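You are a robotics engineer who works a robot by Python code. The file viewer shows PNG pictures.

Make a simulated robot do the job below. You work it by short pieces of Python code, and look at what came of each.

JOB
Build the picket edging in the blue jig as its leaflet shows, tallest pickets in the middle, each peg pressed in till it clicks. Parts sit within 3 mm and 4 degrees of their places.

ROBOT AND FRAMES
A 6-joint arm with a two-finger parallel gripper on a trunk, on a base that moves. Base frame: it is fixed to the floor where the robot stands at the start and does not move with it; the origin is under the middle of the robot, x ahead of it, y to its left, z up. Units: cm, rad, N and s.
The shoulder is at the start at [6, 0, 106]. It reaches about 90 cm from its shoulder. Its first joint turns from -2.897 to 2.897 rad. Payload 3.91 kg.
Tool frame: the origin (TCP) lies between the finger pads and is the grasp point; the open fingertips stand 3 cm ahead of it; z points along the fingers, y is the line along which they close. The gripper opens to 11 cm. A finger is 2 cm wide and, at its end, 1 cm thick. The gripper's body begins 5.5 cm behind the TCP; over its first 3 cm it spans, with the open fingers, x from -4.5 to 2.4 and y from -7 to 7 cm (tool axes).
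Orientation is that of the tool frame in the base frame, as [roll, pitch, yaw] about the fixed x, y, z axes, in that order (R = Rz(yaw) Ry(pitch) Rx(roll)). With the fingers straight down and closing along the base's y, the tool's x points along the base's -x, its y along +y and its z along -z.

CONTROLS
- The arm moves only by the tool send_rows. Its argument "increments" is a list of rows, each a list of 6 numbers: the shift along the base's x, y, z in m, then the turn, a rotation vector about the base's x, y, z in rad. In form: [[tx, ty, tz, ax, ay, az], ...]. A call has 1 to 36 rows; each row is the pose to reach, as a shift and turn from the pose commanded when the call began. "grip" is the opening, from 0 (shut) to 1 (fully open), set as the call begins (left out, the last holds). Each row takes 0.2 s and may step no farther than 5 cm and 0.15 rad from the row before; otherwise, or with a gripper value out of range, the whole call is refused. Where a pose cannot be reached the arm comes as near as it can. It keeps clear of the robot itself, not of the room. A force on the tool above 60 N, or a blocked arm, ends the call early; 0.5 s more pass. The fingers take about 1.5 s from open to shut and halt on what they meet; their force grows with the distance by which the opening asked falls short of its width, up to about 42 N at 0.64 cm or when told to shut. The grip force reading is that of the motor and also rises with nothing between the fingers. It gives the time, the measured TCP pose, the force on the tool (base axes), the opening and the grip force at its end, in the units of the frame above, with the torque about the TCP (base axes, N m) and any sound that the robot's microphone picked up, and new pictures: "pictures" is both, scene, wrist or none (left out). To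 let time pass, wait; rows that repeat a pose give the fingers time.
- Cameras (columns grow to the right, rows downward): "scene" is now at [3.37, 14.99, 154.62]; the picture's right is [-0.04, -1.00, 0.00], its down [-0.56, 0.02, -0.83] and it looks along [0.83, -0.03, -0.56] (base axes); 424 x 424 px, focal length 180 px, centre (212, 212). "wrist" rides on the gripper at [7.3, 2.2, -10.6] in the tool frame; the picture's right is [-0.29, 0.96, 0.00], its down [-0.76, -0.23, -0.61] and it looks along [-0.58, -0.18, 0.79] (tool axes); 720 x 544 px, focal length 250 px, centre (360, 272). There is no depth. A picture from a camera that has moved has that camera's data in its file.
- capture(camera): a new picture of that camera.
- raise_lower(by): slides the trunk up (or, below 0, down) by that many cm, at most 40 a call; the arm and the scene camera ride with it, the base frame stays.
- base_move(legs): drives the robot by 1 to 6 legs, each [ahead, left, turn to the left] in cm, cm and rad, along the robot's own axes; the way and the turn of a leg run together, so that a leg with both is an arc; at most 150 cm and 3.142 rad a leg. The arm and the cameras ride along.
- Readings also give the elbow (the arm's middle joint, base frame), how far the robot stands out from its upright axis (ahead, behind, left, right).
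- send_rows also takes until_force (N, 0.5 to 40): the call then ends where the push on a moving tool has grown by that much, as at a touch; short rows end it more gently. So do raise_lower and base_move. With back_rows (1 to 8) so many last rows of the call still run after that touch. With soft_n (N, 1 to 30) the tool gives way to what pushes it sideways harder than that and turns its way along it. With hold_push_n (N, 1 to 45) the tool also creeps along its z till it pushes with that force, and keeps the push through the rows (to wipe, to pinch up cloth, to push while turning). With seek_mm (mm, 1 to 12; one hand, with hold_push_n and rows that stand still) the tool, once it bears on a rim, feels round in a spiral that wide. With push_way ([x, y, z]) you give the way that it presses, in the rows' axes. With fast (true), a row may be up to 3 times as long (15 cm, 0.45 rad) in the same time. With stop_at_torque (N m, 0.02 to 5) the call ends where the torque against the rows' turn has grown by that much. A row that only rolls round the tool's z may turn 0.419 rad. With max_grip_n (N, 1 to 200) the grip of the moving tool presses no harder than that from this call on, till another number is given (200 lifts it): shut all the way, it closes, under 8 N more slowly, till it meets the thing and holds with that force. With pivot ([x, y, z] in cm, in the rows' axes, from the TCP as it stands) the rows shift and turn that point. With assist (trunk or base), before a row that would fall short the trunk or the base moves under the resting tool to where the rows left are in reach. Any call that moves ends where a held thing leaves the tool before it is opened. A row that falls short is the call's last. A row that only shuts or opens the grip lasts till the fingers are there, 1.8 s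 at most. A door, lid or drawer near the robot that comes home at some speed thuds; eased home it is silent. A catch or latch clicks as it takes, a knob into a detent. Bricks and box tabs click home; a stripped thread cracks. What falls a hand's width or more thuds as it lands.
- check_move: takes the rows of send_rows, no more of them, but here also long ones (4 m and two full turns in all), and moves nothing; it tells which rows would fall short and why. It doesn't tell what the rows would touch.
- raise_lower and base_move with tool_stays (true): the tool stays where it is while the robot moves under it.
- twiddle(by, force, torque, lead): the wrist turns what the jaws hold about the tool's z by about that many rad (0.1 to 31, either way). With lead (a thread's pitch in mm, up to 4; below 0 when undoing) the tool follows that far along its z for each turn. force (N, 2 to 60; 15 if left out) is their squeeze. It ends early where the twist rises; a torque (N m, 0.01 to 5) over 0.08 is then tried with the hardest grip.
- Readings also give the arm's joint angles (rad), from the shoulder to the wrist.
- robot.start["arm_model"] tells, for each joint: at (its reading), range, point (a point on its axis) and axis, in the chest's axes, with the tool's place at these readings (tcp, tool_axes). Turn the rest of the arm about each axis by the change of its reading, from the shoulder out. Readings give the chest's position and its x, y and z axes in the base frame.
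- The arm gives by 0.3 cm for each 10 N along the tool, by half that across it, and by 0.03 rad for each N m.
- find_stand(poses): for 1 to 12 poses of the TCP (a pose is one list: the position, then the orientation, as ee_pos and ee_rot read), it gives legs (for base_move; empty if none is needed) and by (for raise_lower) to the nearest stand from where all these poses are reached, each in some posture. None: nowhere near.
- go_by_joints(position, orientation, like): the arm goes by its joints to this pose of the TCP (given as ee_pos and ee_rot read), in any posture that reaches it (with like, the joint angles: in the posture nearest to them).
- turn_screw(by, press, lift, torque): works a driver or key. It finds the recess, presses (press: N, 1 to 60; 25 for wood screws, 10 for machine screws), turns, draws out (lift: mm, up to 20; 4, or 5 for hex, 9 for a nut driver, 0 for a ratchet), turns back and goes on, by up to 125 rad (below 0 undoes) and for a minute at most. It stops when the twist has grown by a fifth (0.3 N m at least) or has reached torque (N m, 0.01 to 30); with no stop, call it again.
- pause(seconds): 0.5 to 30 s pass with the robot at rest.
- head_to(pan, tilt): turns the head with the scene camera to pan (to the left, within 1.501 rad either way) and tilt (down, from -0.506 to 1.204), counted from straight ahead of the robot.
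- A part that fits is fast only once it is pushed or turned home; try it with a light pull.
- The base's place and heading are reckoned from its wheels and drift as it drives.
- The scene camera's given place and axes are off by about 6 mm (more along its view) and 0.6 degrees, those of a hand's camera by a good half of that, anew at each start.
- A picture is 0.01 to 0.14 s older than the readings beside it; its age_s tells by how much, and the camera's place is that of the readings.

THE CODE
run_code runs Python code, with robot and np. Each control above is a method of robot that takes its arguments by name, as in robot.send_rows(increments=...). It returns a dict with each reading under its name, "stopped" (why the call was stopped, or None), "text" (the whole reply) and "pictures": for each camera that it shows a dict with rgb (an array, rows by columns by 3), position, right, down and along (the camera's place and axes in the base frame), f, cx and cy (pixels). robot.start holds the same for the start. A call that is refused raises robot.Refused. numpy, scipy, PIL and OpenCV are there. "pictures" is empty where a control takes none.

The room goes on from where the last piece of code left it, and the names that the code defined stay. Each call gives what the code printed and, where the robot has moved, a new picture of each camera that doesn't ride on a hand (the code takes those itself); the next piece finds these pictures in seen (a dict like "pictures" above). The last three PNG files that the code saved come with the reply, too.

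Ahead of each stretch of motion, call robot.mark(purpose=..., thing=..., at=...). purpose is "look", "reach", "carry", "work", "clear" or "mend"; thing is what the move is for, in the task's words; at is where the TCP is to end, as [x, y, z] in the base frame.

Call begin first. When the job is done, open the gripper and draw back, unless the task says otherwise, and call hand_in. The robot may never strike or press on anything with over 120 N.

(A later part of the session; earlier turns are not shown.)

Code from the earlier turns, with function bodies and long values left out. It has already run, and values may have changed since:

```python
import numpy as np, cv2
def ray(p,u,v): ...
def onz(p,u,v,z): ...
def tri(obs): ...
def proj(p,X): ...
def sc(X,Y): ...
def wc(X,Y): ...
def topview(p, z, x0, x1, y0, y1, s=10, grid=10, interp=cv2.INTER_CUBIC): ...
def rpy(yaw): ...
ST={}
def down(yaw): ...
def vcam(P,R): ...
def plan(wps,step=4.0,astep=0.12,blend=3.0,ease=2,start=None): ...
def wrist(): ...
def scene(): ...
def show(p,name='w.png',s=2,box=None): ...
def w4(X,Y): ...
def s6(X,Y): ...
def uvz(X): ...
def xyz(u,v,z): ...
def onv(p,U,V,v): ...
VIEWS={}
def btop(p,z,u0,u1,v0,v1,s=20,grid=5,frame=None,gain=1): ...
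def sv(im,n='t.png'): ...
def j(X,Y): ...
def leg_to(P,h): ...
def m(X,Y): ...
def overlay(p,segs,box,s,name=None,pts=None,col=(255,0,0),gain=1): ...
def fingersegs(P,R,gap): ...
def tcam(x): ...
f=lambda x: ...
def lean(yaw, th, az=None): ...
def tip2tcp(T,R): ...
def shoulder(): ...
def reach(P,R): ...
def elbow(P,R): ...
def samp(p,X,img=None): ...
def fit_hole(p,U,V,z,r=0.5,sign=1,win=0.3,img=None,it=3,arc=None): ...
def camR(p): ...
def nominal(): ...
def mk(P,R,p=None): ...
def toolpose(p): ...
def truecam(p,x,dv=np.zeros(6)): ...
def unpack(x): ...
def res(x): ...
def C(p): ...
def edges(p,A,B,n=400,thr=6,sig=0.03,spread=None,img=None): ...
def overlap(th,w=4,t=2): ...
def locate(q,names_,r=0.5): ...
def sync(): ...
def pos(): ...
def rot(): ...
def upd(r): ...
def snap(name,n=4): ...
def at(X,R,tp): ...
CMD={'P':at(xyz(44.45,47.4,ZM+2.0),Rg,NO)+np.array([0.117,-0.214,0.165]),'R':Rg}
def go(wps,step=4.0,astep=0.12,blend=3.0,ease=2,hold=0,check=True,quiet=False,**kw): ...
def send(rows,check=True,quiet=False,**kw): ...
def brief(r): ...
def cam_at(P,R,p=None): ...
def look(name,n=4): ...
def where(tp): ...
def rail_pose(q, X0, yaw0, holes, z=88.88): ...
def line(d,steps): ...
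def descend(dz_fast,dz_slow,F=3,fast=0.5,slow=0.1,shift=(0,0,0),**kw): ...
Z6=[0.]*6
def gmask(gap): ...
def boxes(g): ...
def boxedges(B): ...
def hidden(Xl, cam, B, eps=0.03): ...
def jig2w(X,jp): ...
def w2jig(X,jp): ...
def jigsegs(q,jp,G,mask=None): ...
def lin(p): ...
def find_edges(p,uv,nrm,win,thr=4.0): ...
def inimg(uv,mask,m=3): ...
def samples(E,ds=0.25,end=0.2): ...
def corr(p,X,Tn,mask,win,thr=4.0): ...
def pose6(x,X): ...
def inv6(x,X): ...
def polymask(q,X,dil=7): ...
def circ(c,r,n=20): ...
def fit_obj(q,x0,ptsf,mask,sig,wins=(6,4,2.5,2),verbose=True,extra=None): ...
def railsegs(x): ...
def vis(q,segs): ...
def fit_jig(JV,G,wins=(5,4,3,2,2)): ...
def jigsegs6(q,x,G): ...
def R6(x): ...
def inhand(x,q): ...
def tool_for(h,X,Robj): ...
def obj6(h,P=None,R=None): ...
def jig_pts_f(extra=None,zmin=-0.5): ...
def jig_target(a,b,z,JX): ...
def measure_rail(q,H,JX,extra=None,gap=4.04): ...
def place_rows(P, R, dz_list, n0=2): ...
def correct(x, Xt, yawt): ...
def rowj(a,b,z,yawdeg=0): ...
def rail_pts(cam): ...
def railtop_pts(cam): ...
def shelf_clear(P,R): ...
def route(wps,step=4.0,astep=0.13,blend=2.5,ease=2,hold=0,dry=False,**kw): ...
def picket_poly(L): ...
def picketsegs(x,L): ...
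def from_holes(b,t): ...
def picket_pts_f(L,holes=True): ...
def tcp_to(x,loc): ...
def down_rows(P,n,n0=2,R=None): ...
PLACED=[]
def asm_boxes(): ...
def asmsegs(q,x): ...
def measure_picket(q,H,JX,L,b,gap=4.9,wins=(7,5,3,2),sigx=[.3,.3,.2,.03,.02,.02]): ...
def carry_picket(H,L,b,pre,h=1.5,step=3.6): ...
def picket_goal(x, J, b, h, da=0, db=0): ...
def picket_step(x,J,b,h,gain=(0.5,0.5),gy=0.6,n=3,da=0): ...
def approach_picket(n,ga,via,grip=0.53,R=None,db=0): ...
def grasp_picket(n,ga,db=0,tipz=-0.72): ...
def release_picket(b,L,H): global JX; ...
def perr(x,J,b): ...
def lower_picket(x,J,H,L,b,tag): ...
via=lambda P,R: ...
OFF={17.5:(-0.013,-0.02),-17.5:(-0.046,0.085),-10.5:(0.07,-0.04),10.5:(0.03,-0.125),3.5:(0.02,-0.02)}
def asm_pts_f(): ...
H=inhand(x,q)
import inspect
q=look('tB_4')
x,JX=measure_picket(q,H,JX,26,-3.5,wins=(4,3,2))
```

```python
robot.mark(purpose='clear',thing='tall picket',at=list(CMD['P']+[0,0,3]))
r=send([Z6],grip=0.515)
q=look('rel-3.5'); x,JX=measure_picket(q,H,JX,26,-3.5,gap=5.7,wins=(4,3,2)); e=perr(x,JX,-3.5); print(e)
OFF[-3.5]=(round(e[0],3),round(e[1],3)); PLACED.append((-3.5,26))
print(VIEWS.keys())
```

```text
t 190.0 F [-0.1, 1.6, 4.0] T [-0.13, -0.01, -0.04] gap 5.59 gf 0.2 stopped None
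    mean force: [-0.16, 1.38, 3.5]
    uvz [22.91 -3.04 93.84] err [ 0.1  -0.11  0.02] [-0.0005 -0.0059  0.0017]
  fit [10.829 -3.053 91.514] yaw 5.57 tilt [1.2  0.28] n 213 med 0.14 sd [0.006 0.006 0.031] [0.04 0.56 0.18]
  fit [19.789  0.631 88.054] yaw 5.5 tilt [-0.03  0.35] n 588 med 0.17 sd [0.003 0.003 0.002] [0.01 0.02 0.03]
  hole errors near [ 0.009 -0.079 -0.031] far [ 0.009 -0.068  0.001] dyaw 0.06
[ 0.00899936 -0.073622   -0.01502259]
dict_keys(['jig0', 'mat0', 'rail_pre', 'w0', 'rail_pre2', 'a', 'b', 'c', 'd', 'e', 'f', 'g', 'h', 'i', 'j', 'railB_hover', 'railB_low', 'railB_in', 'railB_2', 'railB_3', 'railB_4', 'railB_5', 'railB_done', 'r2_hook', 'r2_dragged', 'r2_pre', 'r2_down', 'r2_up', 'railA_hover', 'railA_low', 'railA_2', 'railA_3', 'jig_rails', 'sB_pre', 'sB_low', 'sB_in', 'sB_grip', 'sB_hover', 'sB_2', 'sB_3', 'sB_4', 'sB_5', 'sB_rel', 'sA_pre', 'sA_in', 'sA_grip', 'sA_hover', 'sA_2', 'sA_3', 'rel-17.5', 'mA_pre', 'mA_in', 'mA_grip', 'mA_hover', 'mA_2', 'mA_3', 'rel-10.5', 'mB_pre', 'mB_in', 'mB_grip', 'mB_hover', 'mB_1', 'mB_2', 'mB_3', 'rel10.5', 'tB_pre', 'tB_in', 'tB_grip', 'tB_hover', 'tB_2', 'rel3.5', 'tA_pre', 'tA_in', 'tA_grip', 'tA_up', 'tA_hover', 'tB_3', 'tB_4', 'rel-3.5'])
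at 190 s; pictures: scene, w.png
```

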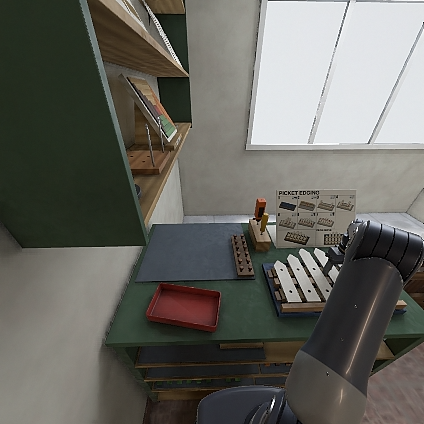

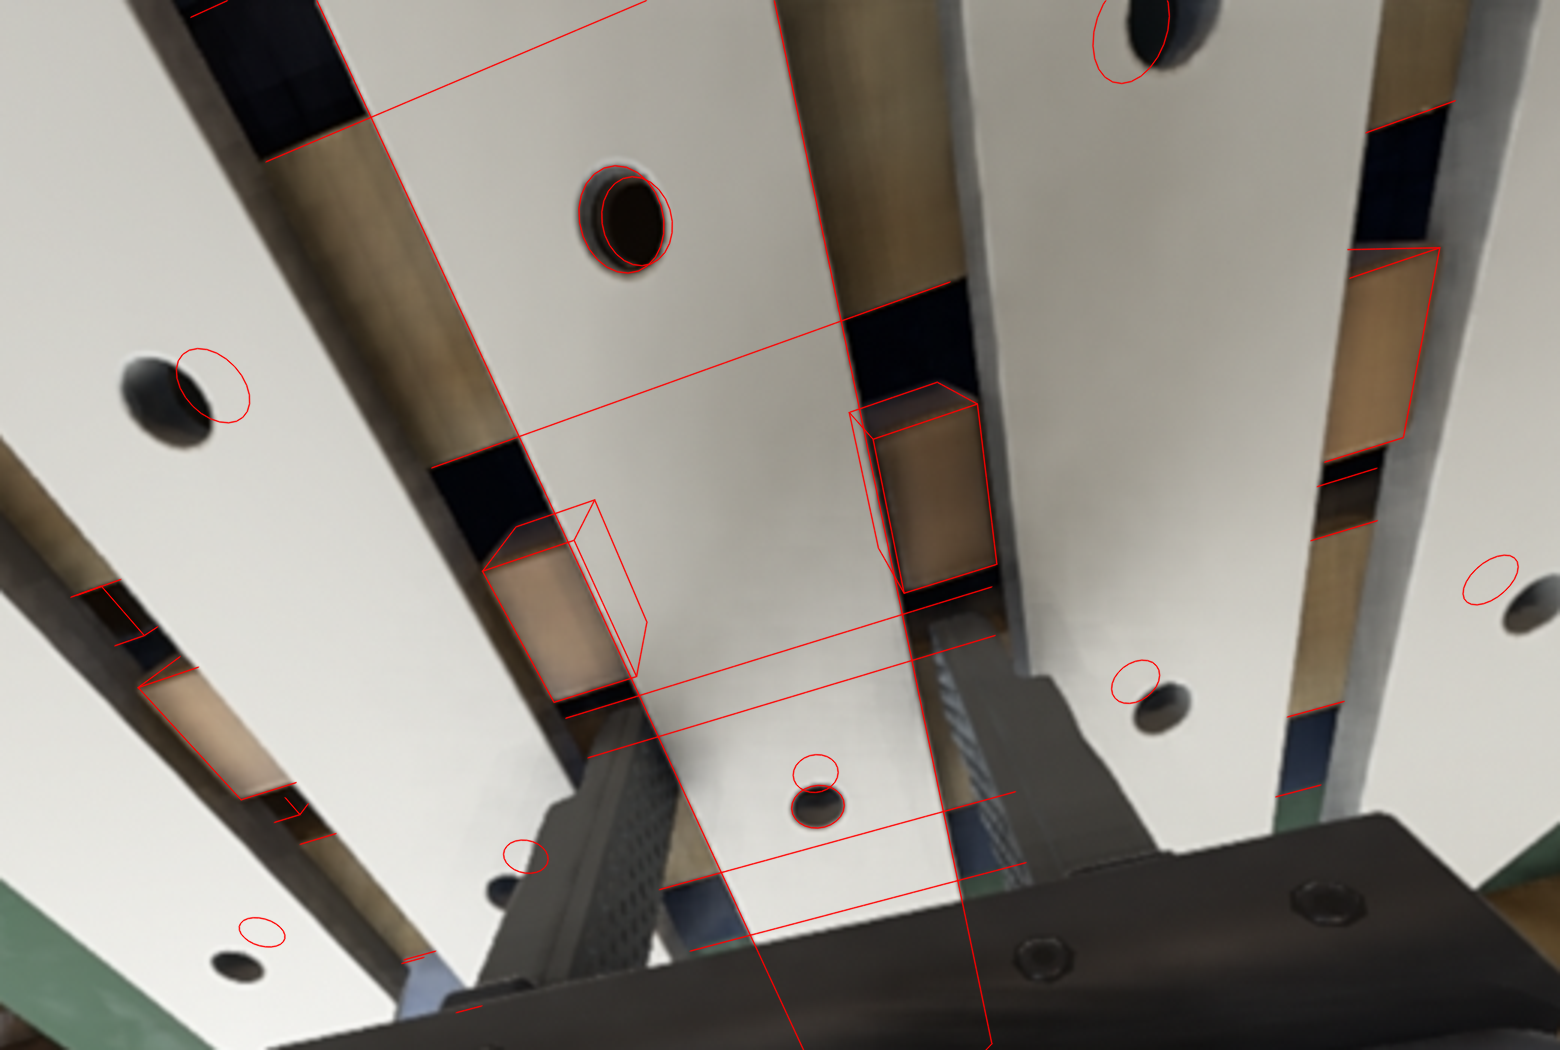

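```python
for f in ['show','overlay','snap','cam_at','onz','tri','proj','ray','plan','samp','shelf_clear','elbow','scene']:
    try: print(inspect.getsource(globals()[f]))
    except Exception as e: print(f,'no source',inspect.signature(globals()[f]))
for k,v in VIEWS.items():
    if 'cmd' in v: print(k,uvz(v['cmd'][0]).round(1),v['cmd'][1].as_euler('xyz',degrees=True).round(1))
    else: print(k,'nocmd')
from PIL import Image
Image.fromarray(np.uint8(np.clip(VIEWS['jig_rails']['rgb'],0,255))).resize((1440,1088),Image.LANCZOS).save('a.png')
Image.fromarray(np.uint8(np.clip(VIEWS['mat0']['rgb'],0,255))).resize((1440,1088),Image.LANCZOS).save('b.png')
```

```text
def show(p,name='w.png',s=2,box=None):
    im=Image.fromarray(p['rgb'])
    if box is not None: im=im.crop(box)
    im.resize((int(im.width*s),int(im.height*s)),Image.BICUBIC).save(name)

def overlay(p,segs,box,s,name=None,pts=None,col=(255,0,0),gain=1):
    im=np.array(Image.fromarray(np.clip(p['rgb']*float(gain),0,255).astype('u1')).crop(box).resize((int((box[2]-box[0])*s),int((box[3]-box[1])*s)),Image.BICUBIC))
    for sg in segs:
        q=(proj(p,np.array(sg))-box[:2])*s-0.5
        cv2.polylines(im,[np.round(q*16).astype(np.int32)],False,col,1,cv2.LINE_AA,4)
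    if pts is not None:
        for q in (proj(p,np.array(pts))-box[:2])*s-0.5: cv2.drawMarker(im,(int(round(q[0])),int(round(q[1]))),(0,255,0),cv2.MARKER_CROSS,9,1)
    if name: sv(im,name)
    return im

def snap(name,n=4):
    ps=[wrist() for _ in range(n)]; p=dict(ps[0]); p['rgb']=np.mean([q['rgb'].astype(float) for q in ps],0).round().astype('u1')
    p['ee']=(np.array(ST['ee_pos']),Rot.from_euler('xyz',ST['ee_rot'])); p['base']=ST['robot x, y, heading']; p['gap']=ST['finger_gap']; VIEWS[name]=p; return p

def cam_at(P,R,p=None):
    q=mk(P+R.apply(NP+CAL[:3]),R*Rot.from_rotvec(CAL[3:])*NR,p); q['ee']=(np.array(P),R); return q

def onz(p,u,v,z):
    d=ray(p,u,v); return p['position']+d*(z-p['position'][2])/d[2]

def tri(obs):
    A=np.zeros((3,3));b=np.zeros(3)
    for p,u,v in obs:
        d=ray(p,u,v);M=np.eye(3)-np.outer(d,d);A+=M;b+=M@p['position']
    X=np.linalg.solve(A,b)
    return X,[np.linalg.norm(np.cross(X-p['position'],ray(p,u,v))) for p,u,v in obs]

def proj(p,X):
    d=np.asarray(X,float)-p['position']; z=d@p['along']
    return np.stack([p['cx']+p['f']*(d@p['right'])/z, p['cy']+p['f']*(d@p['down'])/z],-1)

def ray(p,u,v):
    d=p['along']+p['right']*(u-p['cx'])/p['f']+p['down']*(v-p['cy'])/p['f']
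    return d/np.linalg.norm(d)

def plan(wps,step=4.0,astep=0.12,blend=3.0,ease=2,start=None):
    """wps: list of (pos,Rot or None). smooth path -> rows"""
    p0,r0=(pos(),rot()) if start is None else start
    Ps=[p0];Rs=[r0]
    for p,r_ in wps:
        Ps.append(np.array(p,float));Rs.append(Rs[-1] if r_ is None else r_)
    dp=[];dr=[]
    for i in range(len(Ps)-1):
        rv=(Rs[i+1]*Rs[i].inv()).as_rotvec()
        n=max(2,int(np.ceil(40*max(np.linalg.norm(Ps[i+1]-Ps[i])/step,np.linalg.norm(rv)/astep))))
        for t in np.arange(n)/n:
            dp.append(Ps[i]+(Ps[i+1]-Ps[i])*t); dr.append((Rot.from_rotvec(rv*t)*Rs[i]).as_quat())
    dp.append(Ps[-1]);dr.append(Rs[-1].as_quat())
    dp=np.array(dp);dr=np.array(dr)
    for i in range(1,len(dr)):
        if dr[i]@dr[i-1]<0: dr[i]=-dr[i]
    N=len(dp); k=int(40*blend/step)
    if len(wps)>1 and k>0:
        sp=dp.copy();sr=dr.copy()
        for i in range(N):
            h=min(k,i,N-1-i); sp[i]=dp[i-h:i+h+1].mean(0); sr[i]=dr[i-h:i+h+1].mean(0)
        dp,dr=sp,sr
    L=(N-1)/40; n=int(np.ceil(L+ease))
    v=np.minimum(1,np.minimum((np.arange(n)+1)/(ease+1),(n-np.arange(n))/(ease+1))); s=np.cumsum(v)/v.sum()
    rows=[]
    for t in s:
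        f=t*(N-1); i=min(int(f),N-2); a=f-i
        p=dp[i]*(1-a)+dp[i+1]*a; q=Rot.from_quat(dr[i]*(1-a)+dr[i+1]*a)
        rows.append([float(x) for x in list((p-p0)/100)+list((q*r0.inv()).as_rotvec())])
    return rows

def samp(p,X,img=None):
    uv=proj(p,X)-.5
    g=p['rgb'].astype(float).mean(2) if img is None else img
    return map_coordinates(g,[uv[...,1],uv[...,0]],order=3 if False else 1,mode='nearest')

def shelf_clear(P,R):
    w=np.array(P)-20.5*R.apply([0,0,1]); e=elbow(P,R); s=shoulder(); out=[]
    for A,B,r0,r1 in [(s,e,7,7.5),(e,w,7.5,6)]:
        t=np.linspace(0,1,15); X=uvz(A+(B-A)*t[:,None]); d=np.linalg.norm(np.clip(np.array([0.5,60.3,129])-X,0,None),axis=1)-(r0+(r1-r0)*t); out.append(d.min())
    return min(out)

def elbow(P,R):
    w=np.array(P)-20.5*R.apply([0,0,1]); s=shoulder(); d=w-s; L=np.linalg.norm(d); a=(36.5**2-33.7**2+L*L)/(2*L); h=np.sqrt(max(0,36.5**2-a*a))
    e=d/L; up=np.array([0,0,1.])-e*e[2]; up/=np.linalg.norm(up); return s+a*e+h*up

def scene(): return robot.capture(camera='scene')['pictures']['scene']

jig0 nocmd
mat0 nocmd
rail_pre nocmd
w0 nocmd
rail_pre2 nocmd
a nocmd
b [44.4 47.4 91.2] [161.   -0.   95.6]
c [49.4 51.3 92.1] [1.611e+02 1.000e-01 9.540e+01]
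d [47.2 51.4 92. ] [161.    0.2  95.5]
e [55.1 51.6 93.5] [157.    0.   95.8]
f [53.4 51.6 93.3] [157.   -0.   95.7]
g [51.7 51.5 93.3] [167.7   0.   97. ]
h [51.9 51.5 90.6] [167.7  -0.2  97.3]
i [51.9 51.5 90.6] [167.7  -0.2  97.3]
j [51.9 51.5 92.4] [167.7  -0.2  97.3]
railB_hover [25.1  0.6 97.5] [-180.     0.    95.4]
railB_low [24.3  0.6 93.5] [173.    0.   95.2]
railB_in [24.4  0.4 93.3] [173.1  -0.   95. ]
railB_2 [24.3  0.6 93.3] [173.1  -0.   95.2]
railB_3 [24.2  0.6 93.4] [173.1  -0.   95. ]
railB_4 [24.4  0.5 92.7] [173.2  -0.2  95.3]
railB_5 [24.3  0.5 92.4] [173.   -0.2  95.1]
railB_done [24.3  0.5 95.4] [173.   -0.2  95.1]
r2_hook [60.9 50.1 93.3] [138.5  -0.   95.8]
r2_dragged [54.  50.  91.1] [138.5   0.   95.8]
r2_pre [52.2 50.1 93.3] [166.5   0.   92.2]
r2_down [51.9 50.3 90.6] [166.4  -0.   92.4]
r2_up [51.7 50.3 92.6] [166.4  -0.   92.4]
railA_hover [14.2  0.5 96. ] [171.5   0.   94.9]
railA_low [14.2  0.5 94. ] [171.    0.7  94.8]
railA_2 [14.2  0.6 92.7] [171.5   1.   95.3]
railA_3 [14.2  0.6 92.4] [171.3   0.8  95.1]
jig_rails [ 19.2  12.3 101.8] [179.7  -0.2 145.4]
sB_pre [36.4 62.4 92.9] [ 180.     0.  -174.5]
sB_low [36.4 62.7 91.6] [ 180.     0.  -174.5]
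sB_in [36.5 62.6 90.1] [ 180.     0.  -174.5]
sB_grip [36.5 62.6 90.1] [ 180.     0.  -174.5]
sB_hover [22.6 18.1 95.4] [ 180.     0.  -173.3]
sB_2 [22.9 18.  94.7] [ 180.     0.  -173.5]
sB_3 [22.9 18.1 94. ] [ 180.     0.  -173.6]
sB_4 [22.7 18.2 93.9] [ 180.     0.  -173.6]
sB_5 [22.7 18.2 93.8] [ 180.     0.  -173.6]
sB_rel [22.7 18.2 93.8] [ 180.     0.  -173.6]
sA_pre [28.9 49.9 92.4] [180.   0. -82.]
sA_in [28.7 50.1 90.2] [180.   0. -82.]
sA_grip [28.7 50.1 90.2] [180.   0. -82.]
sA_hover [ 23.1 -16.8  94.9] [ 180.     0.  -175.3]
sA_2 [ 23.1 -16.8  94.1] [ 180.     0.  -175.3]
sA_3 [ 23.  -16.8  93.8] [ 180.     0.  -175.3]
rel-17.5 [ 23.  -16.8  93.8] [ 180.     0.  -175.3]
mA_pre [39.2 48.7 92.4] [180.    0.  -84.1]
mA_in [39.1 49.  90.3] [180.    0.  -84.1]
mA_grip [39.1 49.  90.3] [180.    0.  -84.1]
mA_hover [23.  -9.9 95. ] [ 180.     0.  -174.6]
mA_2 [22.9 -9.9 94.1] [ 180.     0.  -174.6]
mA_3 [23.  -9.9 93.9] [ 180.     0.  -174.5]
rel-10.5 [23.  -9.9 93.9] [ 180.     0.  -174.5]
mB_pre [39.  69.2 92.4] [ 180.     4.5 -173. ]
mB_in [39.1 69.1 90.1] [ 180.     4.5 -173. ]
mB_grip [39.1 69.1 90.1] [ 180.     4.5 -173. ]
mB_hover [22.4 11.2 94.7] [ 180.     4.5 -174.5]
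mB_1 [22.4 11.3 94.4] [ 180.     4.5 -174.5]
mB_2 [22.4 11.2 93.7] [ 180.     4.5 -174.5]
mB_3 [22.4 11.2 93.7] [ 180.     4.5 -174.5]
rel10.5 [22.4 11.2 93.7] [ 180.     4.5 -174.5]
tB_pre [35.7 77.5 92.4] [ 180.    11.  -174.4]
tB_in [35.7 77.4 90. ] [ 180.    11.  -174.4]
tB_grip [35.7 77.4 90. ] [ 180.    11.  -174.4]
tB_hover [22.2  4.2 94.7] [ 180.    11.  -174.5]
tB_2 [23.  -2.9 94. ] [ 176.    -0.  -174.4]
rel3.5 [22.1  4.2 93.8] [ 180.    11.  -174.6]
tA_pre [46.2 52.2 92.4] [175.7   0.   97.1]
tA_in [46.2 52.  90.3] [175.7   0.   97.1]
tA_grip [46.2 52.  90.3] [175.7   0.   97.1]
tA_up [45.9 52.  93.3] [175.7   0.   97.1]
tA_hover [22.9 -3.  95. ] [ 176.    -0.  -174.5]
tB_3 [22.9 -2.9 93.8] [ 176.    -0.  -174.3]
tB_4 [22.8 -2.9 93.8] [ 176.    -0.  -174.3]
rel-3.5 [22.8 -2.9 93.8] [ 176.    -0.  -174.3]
at 190 s; pictures: a.png, b.png
```

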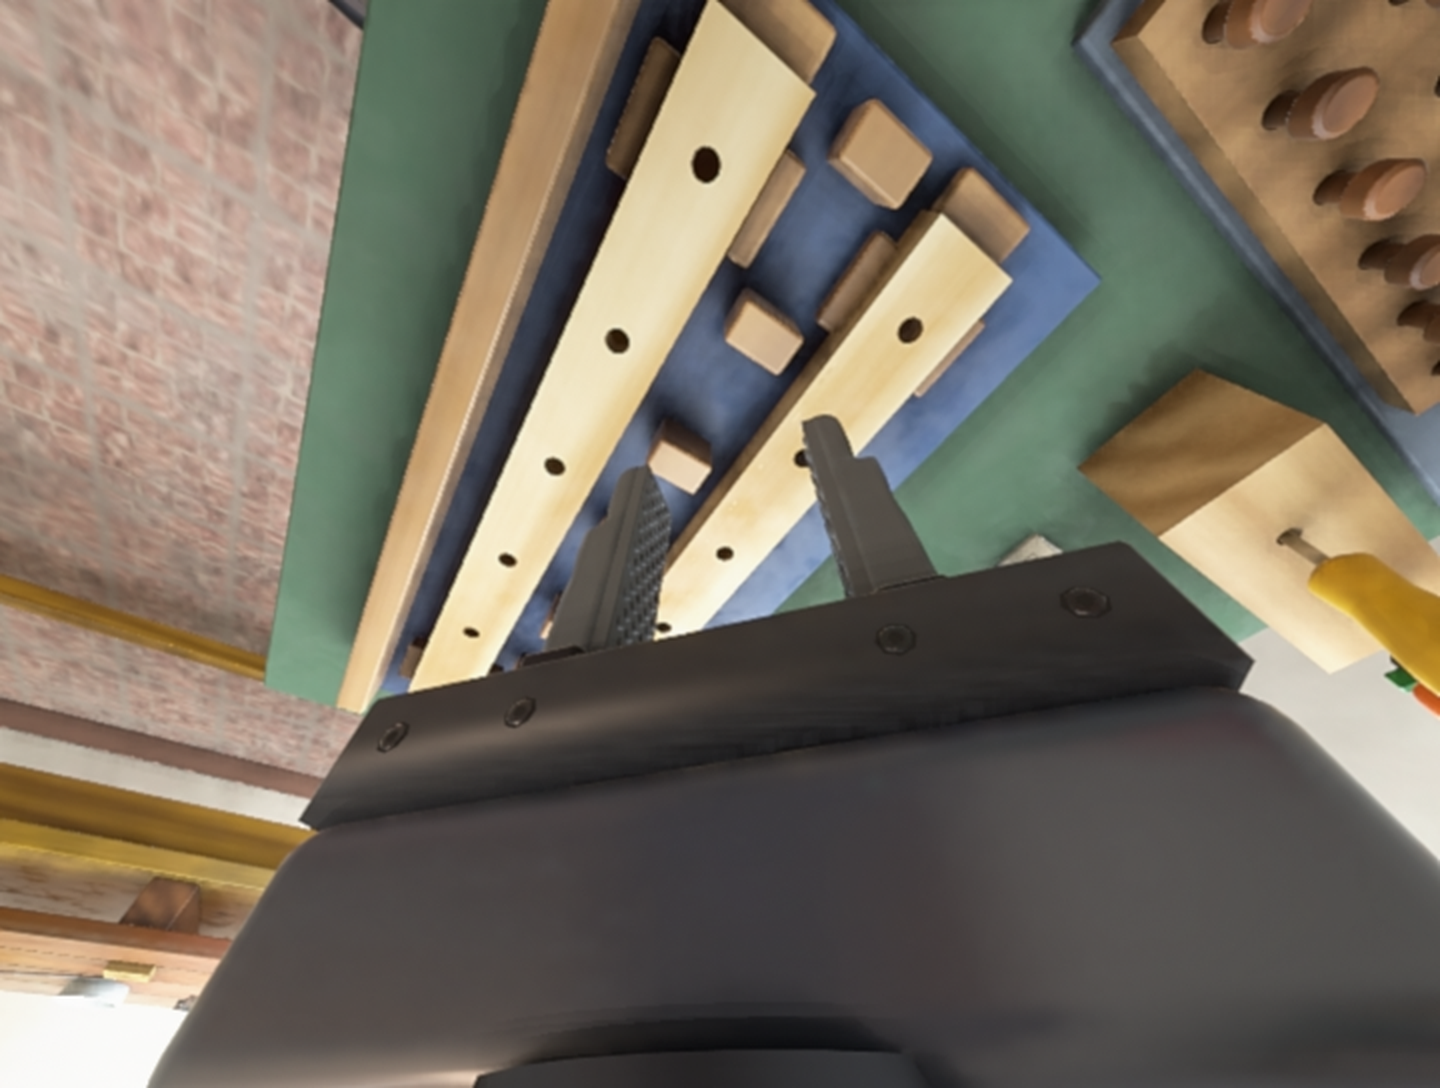

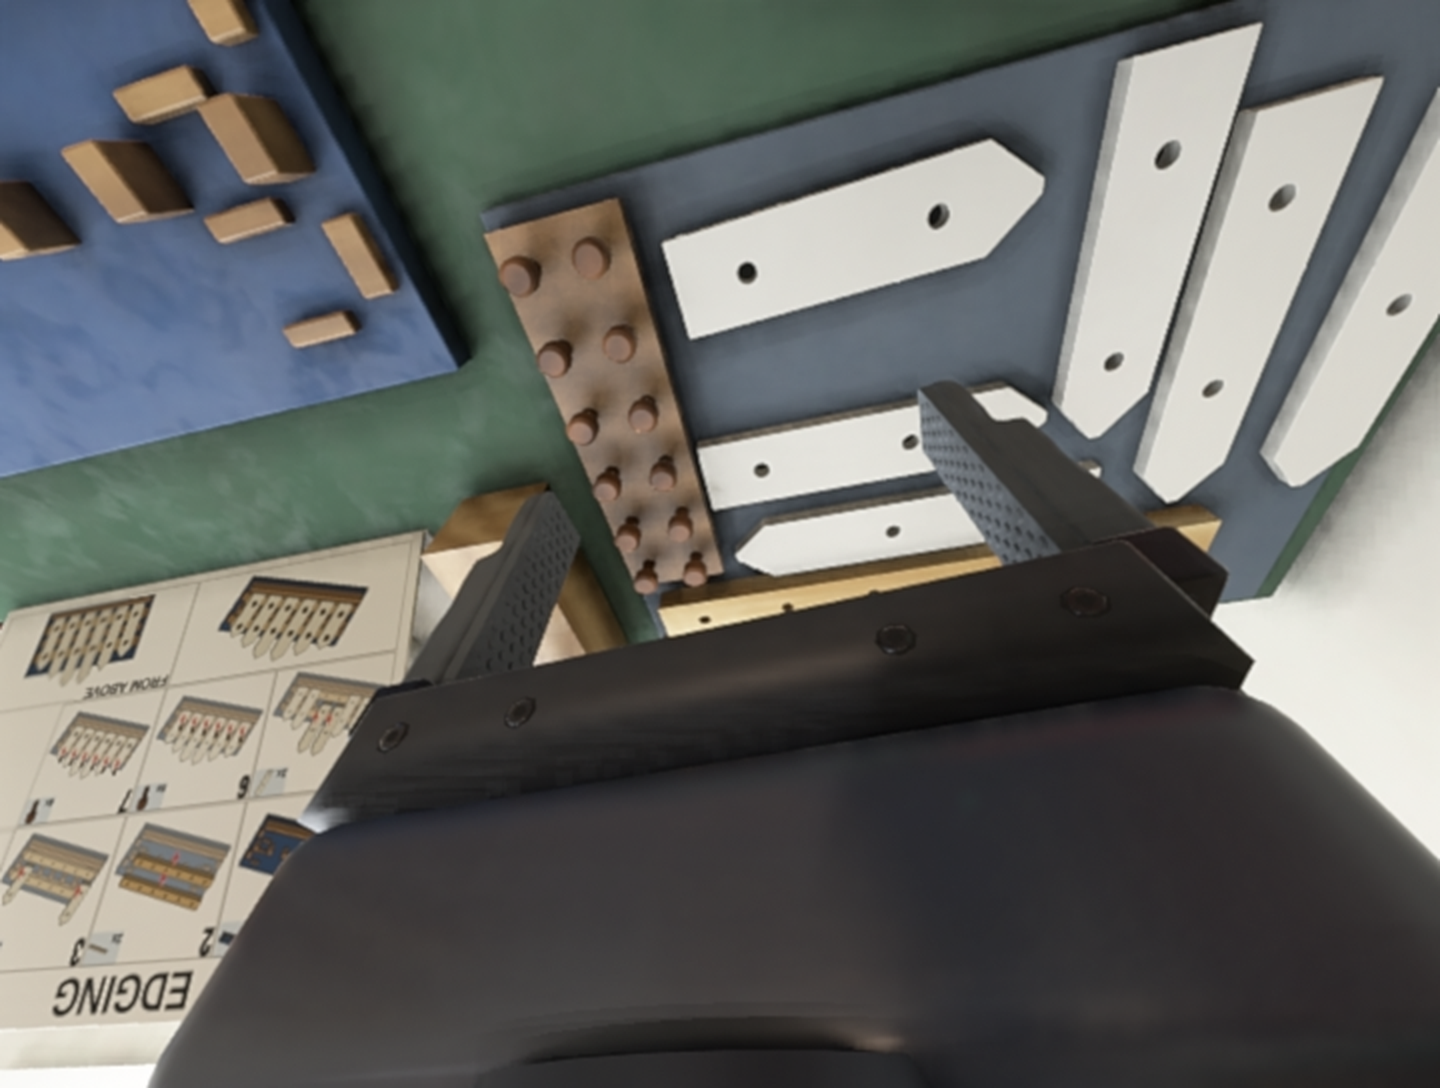

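```python
def tile(names,fn,s=1):
    ims=[VIEWS[n]['rgb'] for n in names]
    rows=[np.hstack(ims[i:i+2]) for i in range(0,len(ims),2)]
    Image.fromarray(np.vstack(rows)).save(fn)
tile(['sA_pre','sA_in','mA_pre','mA_in'],'a.png')
tile(['tA_pre','tA_up','sB_pre','sB_hover'],'b.png')
tile(['b','e','r2_hook','r2_pre'],'c.png')
```

```text
at 190 s; pictures: a.png, b.png, c.png
```

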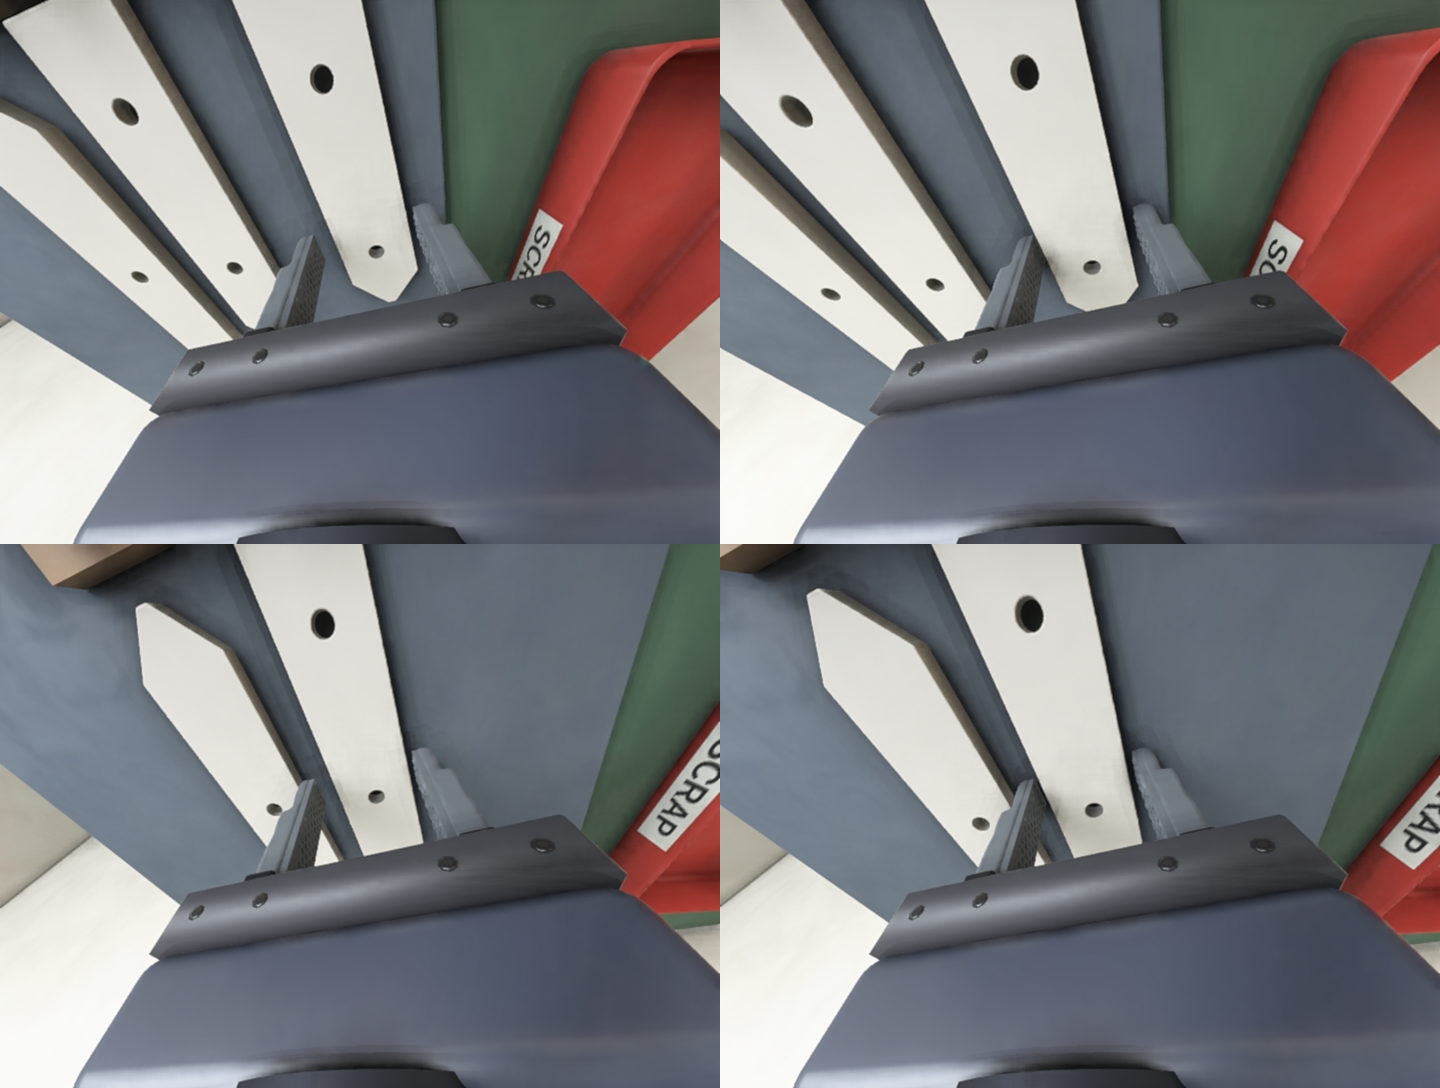

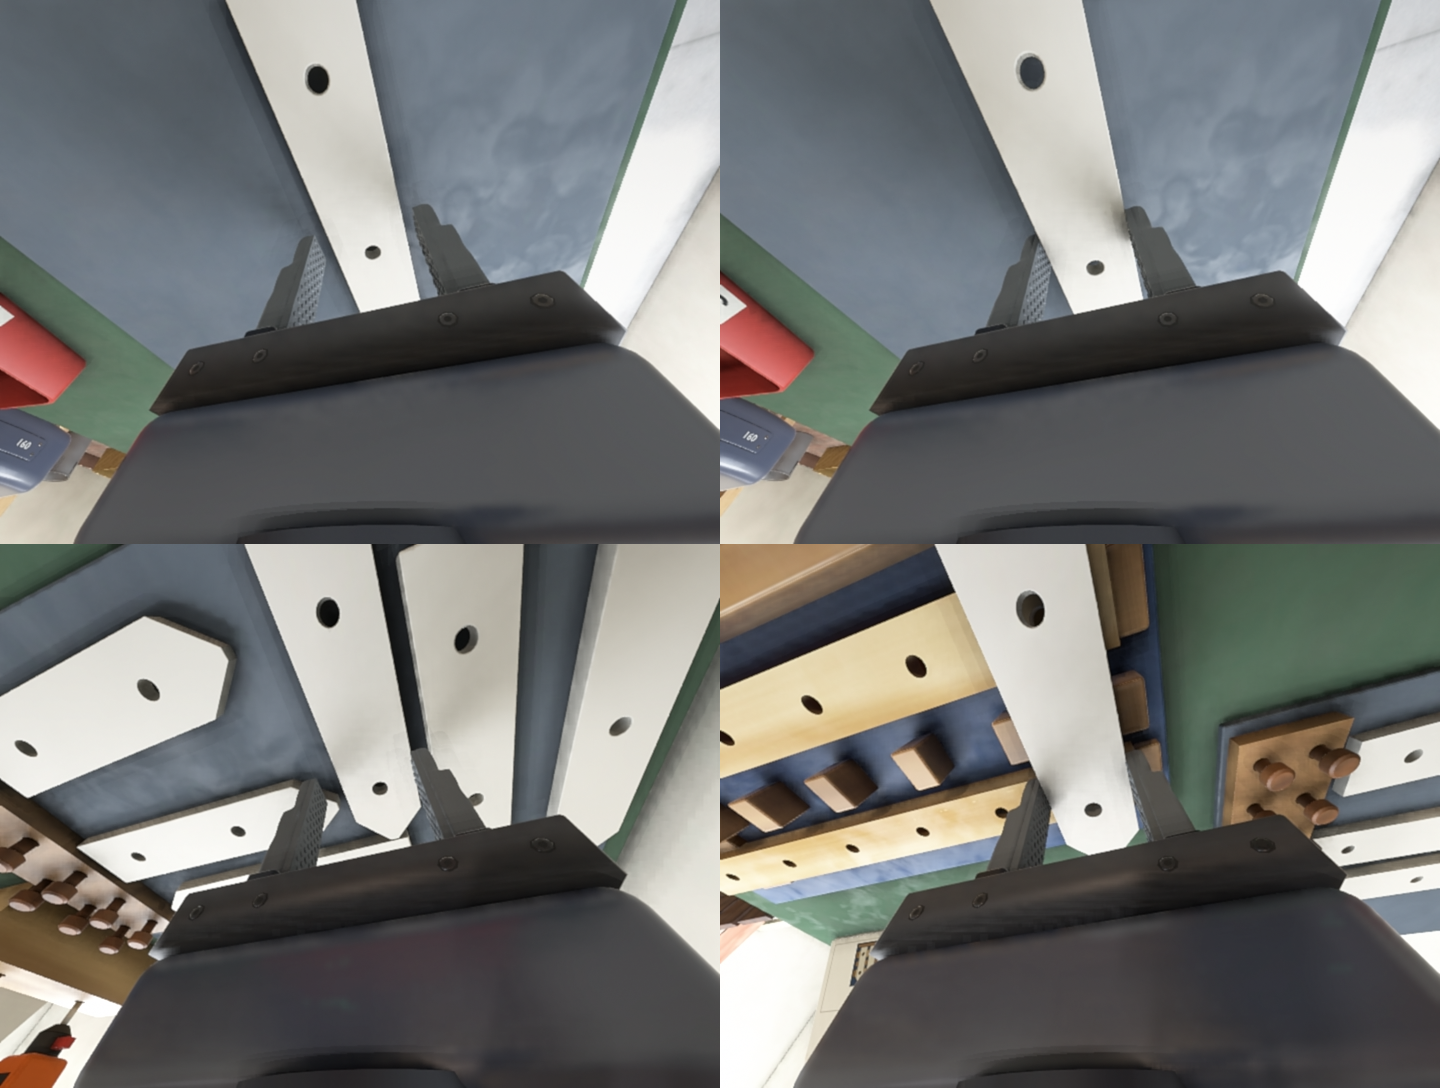

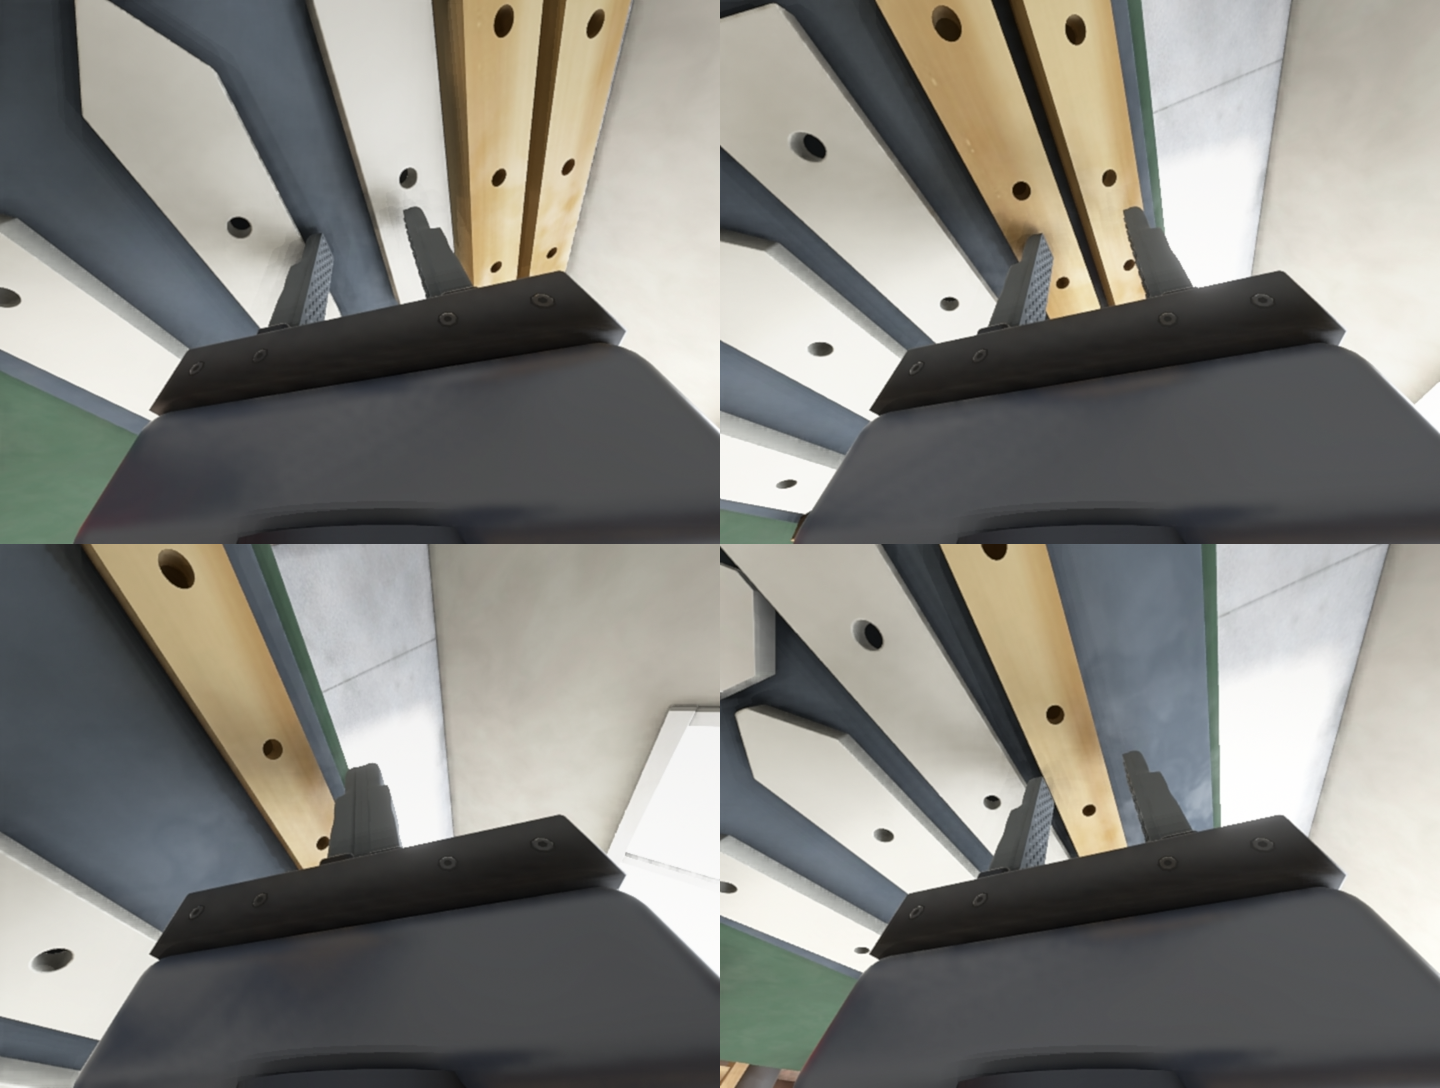

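```python
for k,v in list(globals().items()):
    if isinstance(v,dict) and 'rgb' in v and v['rgb'].shape[0]==424: print(k,uvz(np.array(v['position'])).round(1),np.round(v['along'],2))
S0=robot.start['pictures']['scene']
ps=[scene() for _ in range(8)]; S9=dict(ps[0]); S9['rgb']=np.mean([p['rgb'].astype(float) for p in ps],0).round().astype('u1')
print(uvz(np.array(S9['position'])),uvz(np.array(S0['position'])))
show(S9,'a.png',10,(220,185,300,290))
show(S0,'b.png',3)
print(robot.start['text'][:3000])
```

```text
S0 [-43.1  28.3 154.6] [ 0.83 -0.03 -0.56]
S1 [-42.9  28.3 154.6] [ 0.83 -0.03 -0.56]
S2 [-43.   28.3 154.6] [ 0.83 -0.03 -0.56]
S3 [-25.4  57.  154.6] [ 0.83  0.05 -0.56]
S4 [-25.3  57.1 154.6] [ 0.83  0.05 -0.56]
S5 [-24.8  62.5 154.6] [ 0.83  0.05 -0.56]
[-24.79276745  48.91858113 154.63      ] [-43.09079778  28.31746985 154.62      ]
time_s: 0.0
ee_pos: [37.5, -13.22, 115.19]
ee_rot: [-3.141, 0.0, -3.141]
contact_force: [-1.0, 0.1, -0.4]
torque: [0.03, 0.0, -0.03]
finger_gap: 11.01
grasp_force: 0.0
joint angles: [0.4, 0.113, 0.0, 1.573, 0.0, 1.457, -0.4]
elbow: [7.05, -0.3, 142.73]
trunk travel left (down, up): [-50.0, 9.0]
robot x, y, heading: [-0.23, -0.04, 0.003]
stands out: [42.6, 29.6, 29.6, 29.6]
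chest position: [-0.03, -0.03, 105.89]
chest axes: [[1.0, 0.0, -0.0002], [0.0, 1.0, -0.0002], [0.0002, 0.0002, 1.0]]
head pan, tilt: [-0.035, 0.593]
at 190 s; pictures: a.png, b.png
```

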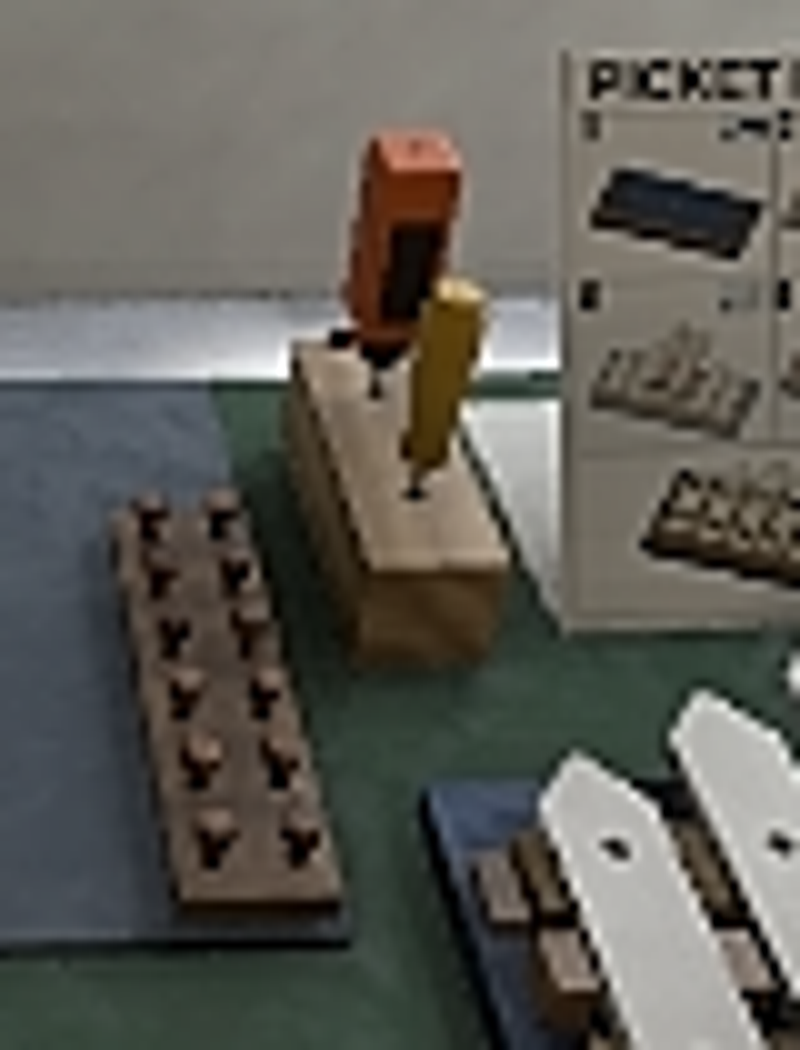

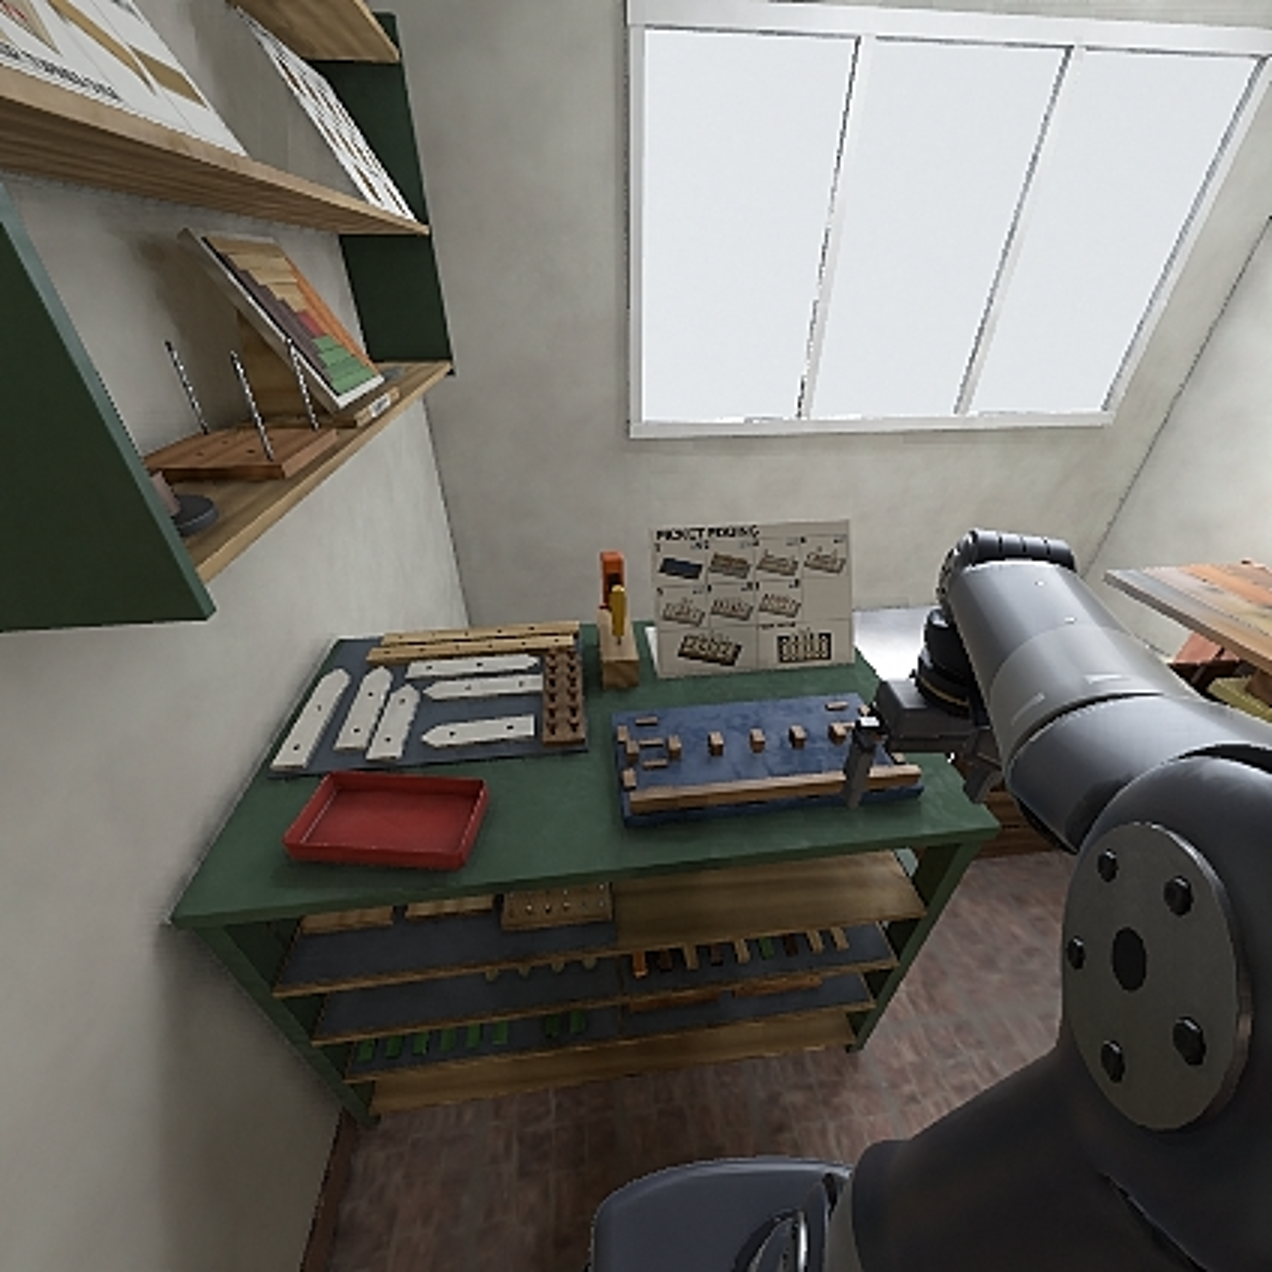

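```python
def V(n):
    p=VIEWS[n]; return cam_at(*p['cmd'],p) if 'cmd' in p else cam_at(*p['ee'],p)
j=V('jig_rails')
print('block bottom corners',uvz(onz(j,600,185,86.5)).round(1),uvz(onz(j,540,233.5,86.5)).round(1))
for z in (92,93,94,95): print(z,'top',uvz(onz(j,662.5,211,z)).round(1),uvz(onz(j,580,269,z)).round(1),'hole',uvz(onz(j,645,269,z)).round(1))
def s9(x,y): return (220+x/10,185+y/10)
print('scene bottom',uvz(onz(S9,*s9(358,668),86.5)).round(1),uvz(onz(S9,*s9(492,662),86.5)).round(1))
for z in (93,94,95): print(z,[uvz(onz(S9,*s9(*p),z)).round(1) for p in [(368,570),(507,566),(415,490),(376,390),(293,345)]])
print('pegs',[uvz(onz(S9,*s9(*p),90.65)).round(1) for p in [(305,820),(218,822),(223,497),(150,498)]])
print(tri([(S9,*s9(460,290)),(S0,618/3,590/3)])[0].round(1), uvz(tri([(S9,*s9(460,290)),(S0,618/3,590/3)])[0]).round(1))
print(uvz(tri([(S9,*s9(417,150)),(S0,612/3,556/3)])[0]).round(1))
h=V('sB_hover'); show(h,'a.png',8,(490,160,660,300)); show(j,'b.png',8,(560,0,720,190))
print(ST['text'] if 'text' in ST else ST)
```

```text
block bottom corners [39.9 25.  86.5] [39.9 18.3 86.5]
92 top [41.3 25.4 92. ] [41.5 18.1 92. ] hole [47.  21.8 92. ]
93 top [39.9 25.  93. ] [40.2 18.1 93. ] hole [45.4 21.6 93. ]
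94 top [38.6 24.6 94. ] [38.9 18.1 94. ] hole [43.8 21.4 94. ]
95 top [37.3 24.3 95. ] [37.5 18.1 95. ] hole [42.2 21.2 95. ]
scene bottom [39.2 25.2 86.5] [39.4 18.2 86.5]
93 [array([39.5, 25.5, 93. ]), array([39.6, 18.6, 93. ]), array([45.4, 21.7, 93. ]), array([53.8, 21.8, 93. ]), array([58.1, 25.6, 93. ])]
94 [array([38.5, 25.9, 94. ]), array([38.6, 19.1, 94. ]), array([44.2, 22.1, 94. ]), array([52.5, 22.2, 94. ]), array([56.7, 26. , 94. ])]
95 [array([37.4, 26.3, 95. ]), array([37.5, 19.6, 95. ]), array([43.1, 22.6, 95. ]), array([51.2, 22.7, 95. ]), array([55.4, 26.3, 95. ])]
pegs [array([26.4, 30.9, 90.6]), array([26.4, 34.8, 90.6]), array([47.7, 31.1, 90.6]), array([47.7, 35. , 90.6])]
[ 93.6  15.2 104.4] [ 46.9  20.9 104.4]
[ 55.4  21.3 107.4]
time_s: 190.0
ee_pos: [71.71, -10.6, 93.9]
ee_rot: [3.074, 0.007, -3.037]
contact_force: [-0.1, 1.6, 4.0]
mean force: [-0.16, 1.38, 3.5]
torque: [-0.13, -0.01, -0.04]
finger_gap: 5.59
grasp_force: 0.2
joint angles: [0.723, 0.976, 0.0, 0.951, 0.058, 1.257, -0.747]
elbow: [47.26, 5.79, 128.8]
joints allow a turn about the tool's z of: [3.665, -2.269]
trunk travel left (down, up): [-50.0, 9.0]
robot x, y, heading: [18.32, 21.62, 0.1]
stands out: [55.7, 29.6, 29.6, 44.7]
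chest position: [17.93, 21.85, 106.01]
chest axes: [[0.9953, 0.0972, -0.0006], [-0.0972, 0.9953, 0.0002], [0.0006, -0.0001, 1.0]]
head pan, tilt: [-0.035, 0.593]
at 190 s; pictures: a.png, b.png
```

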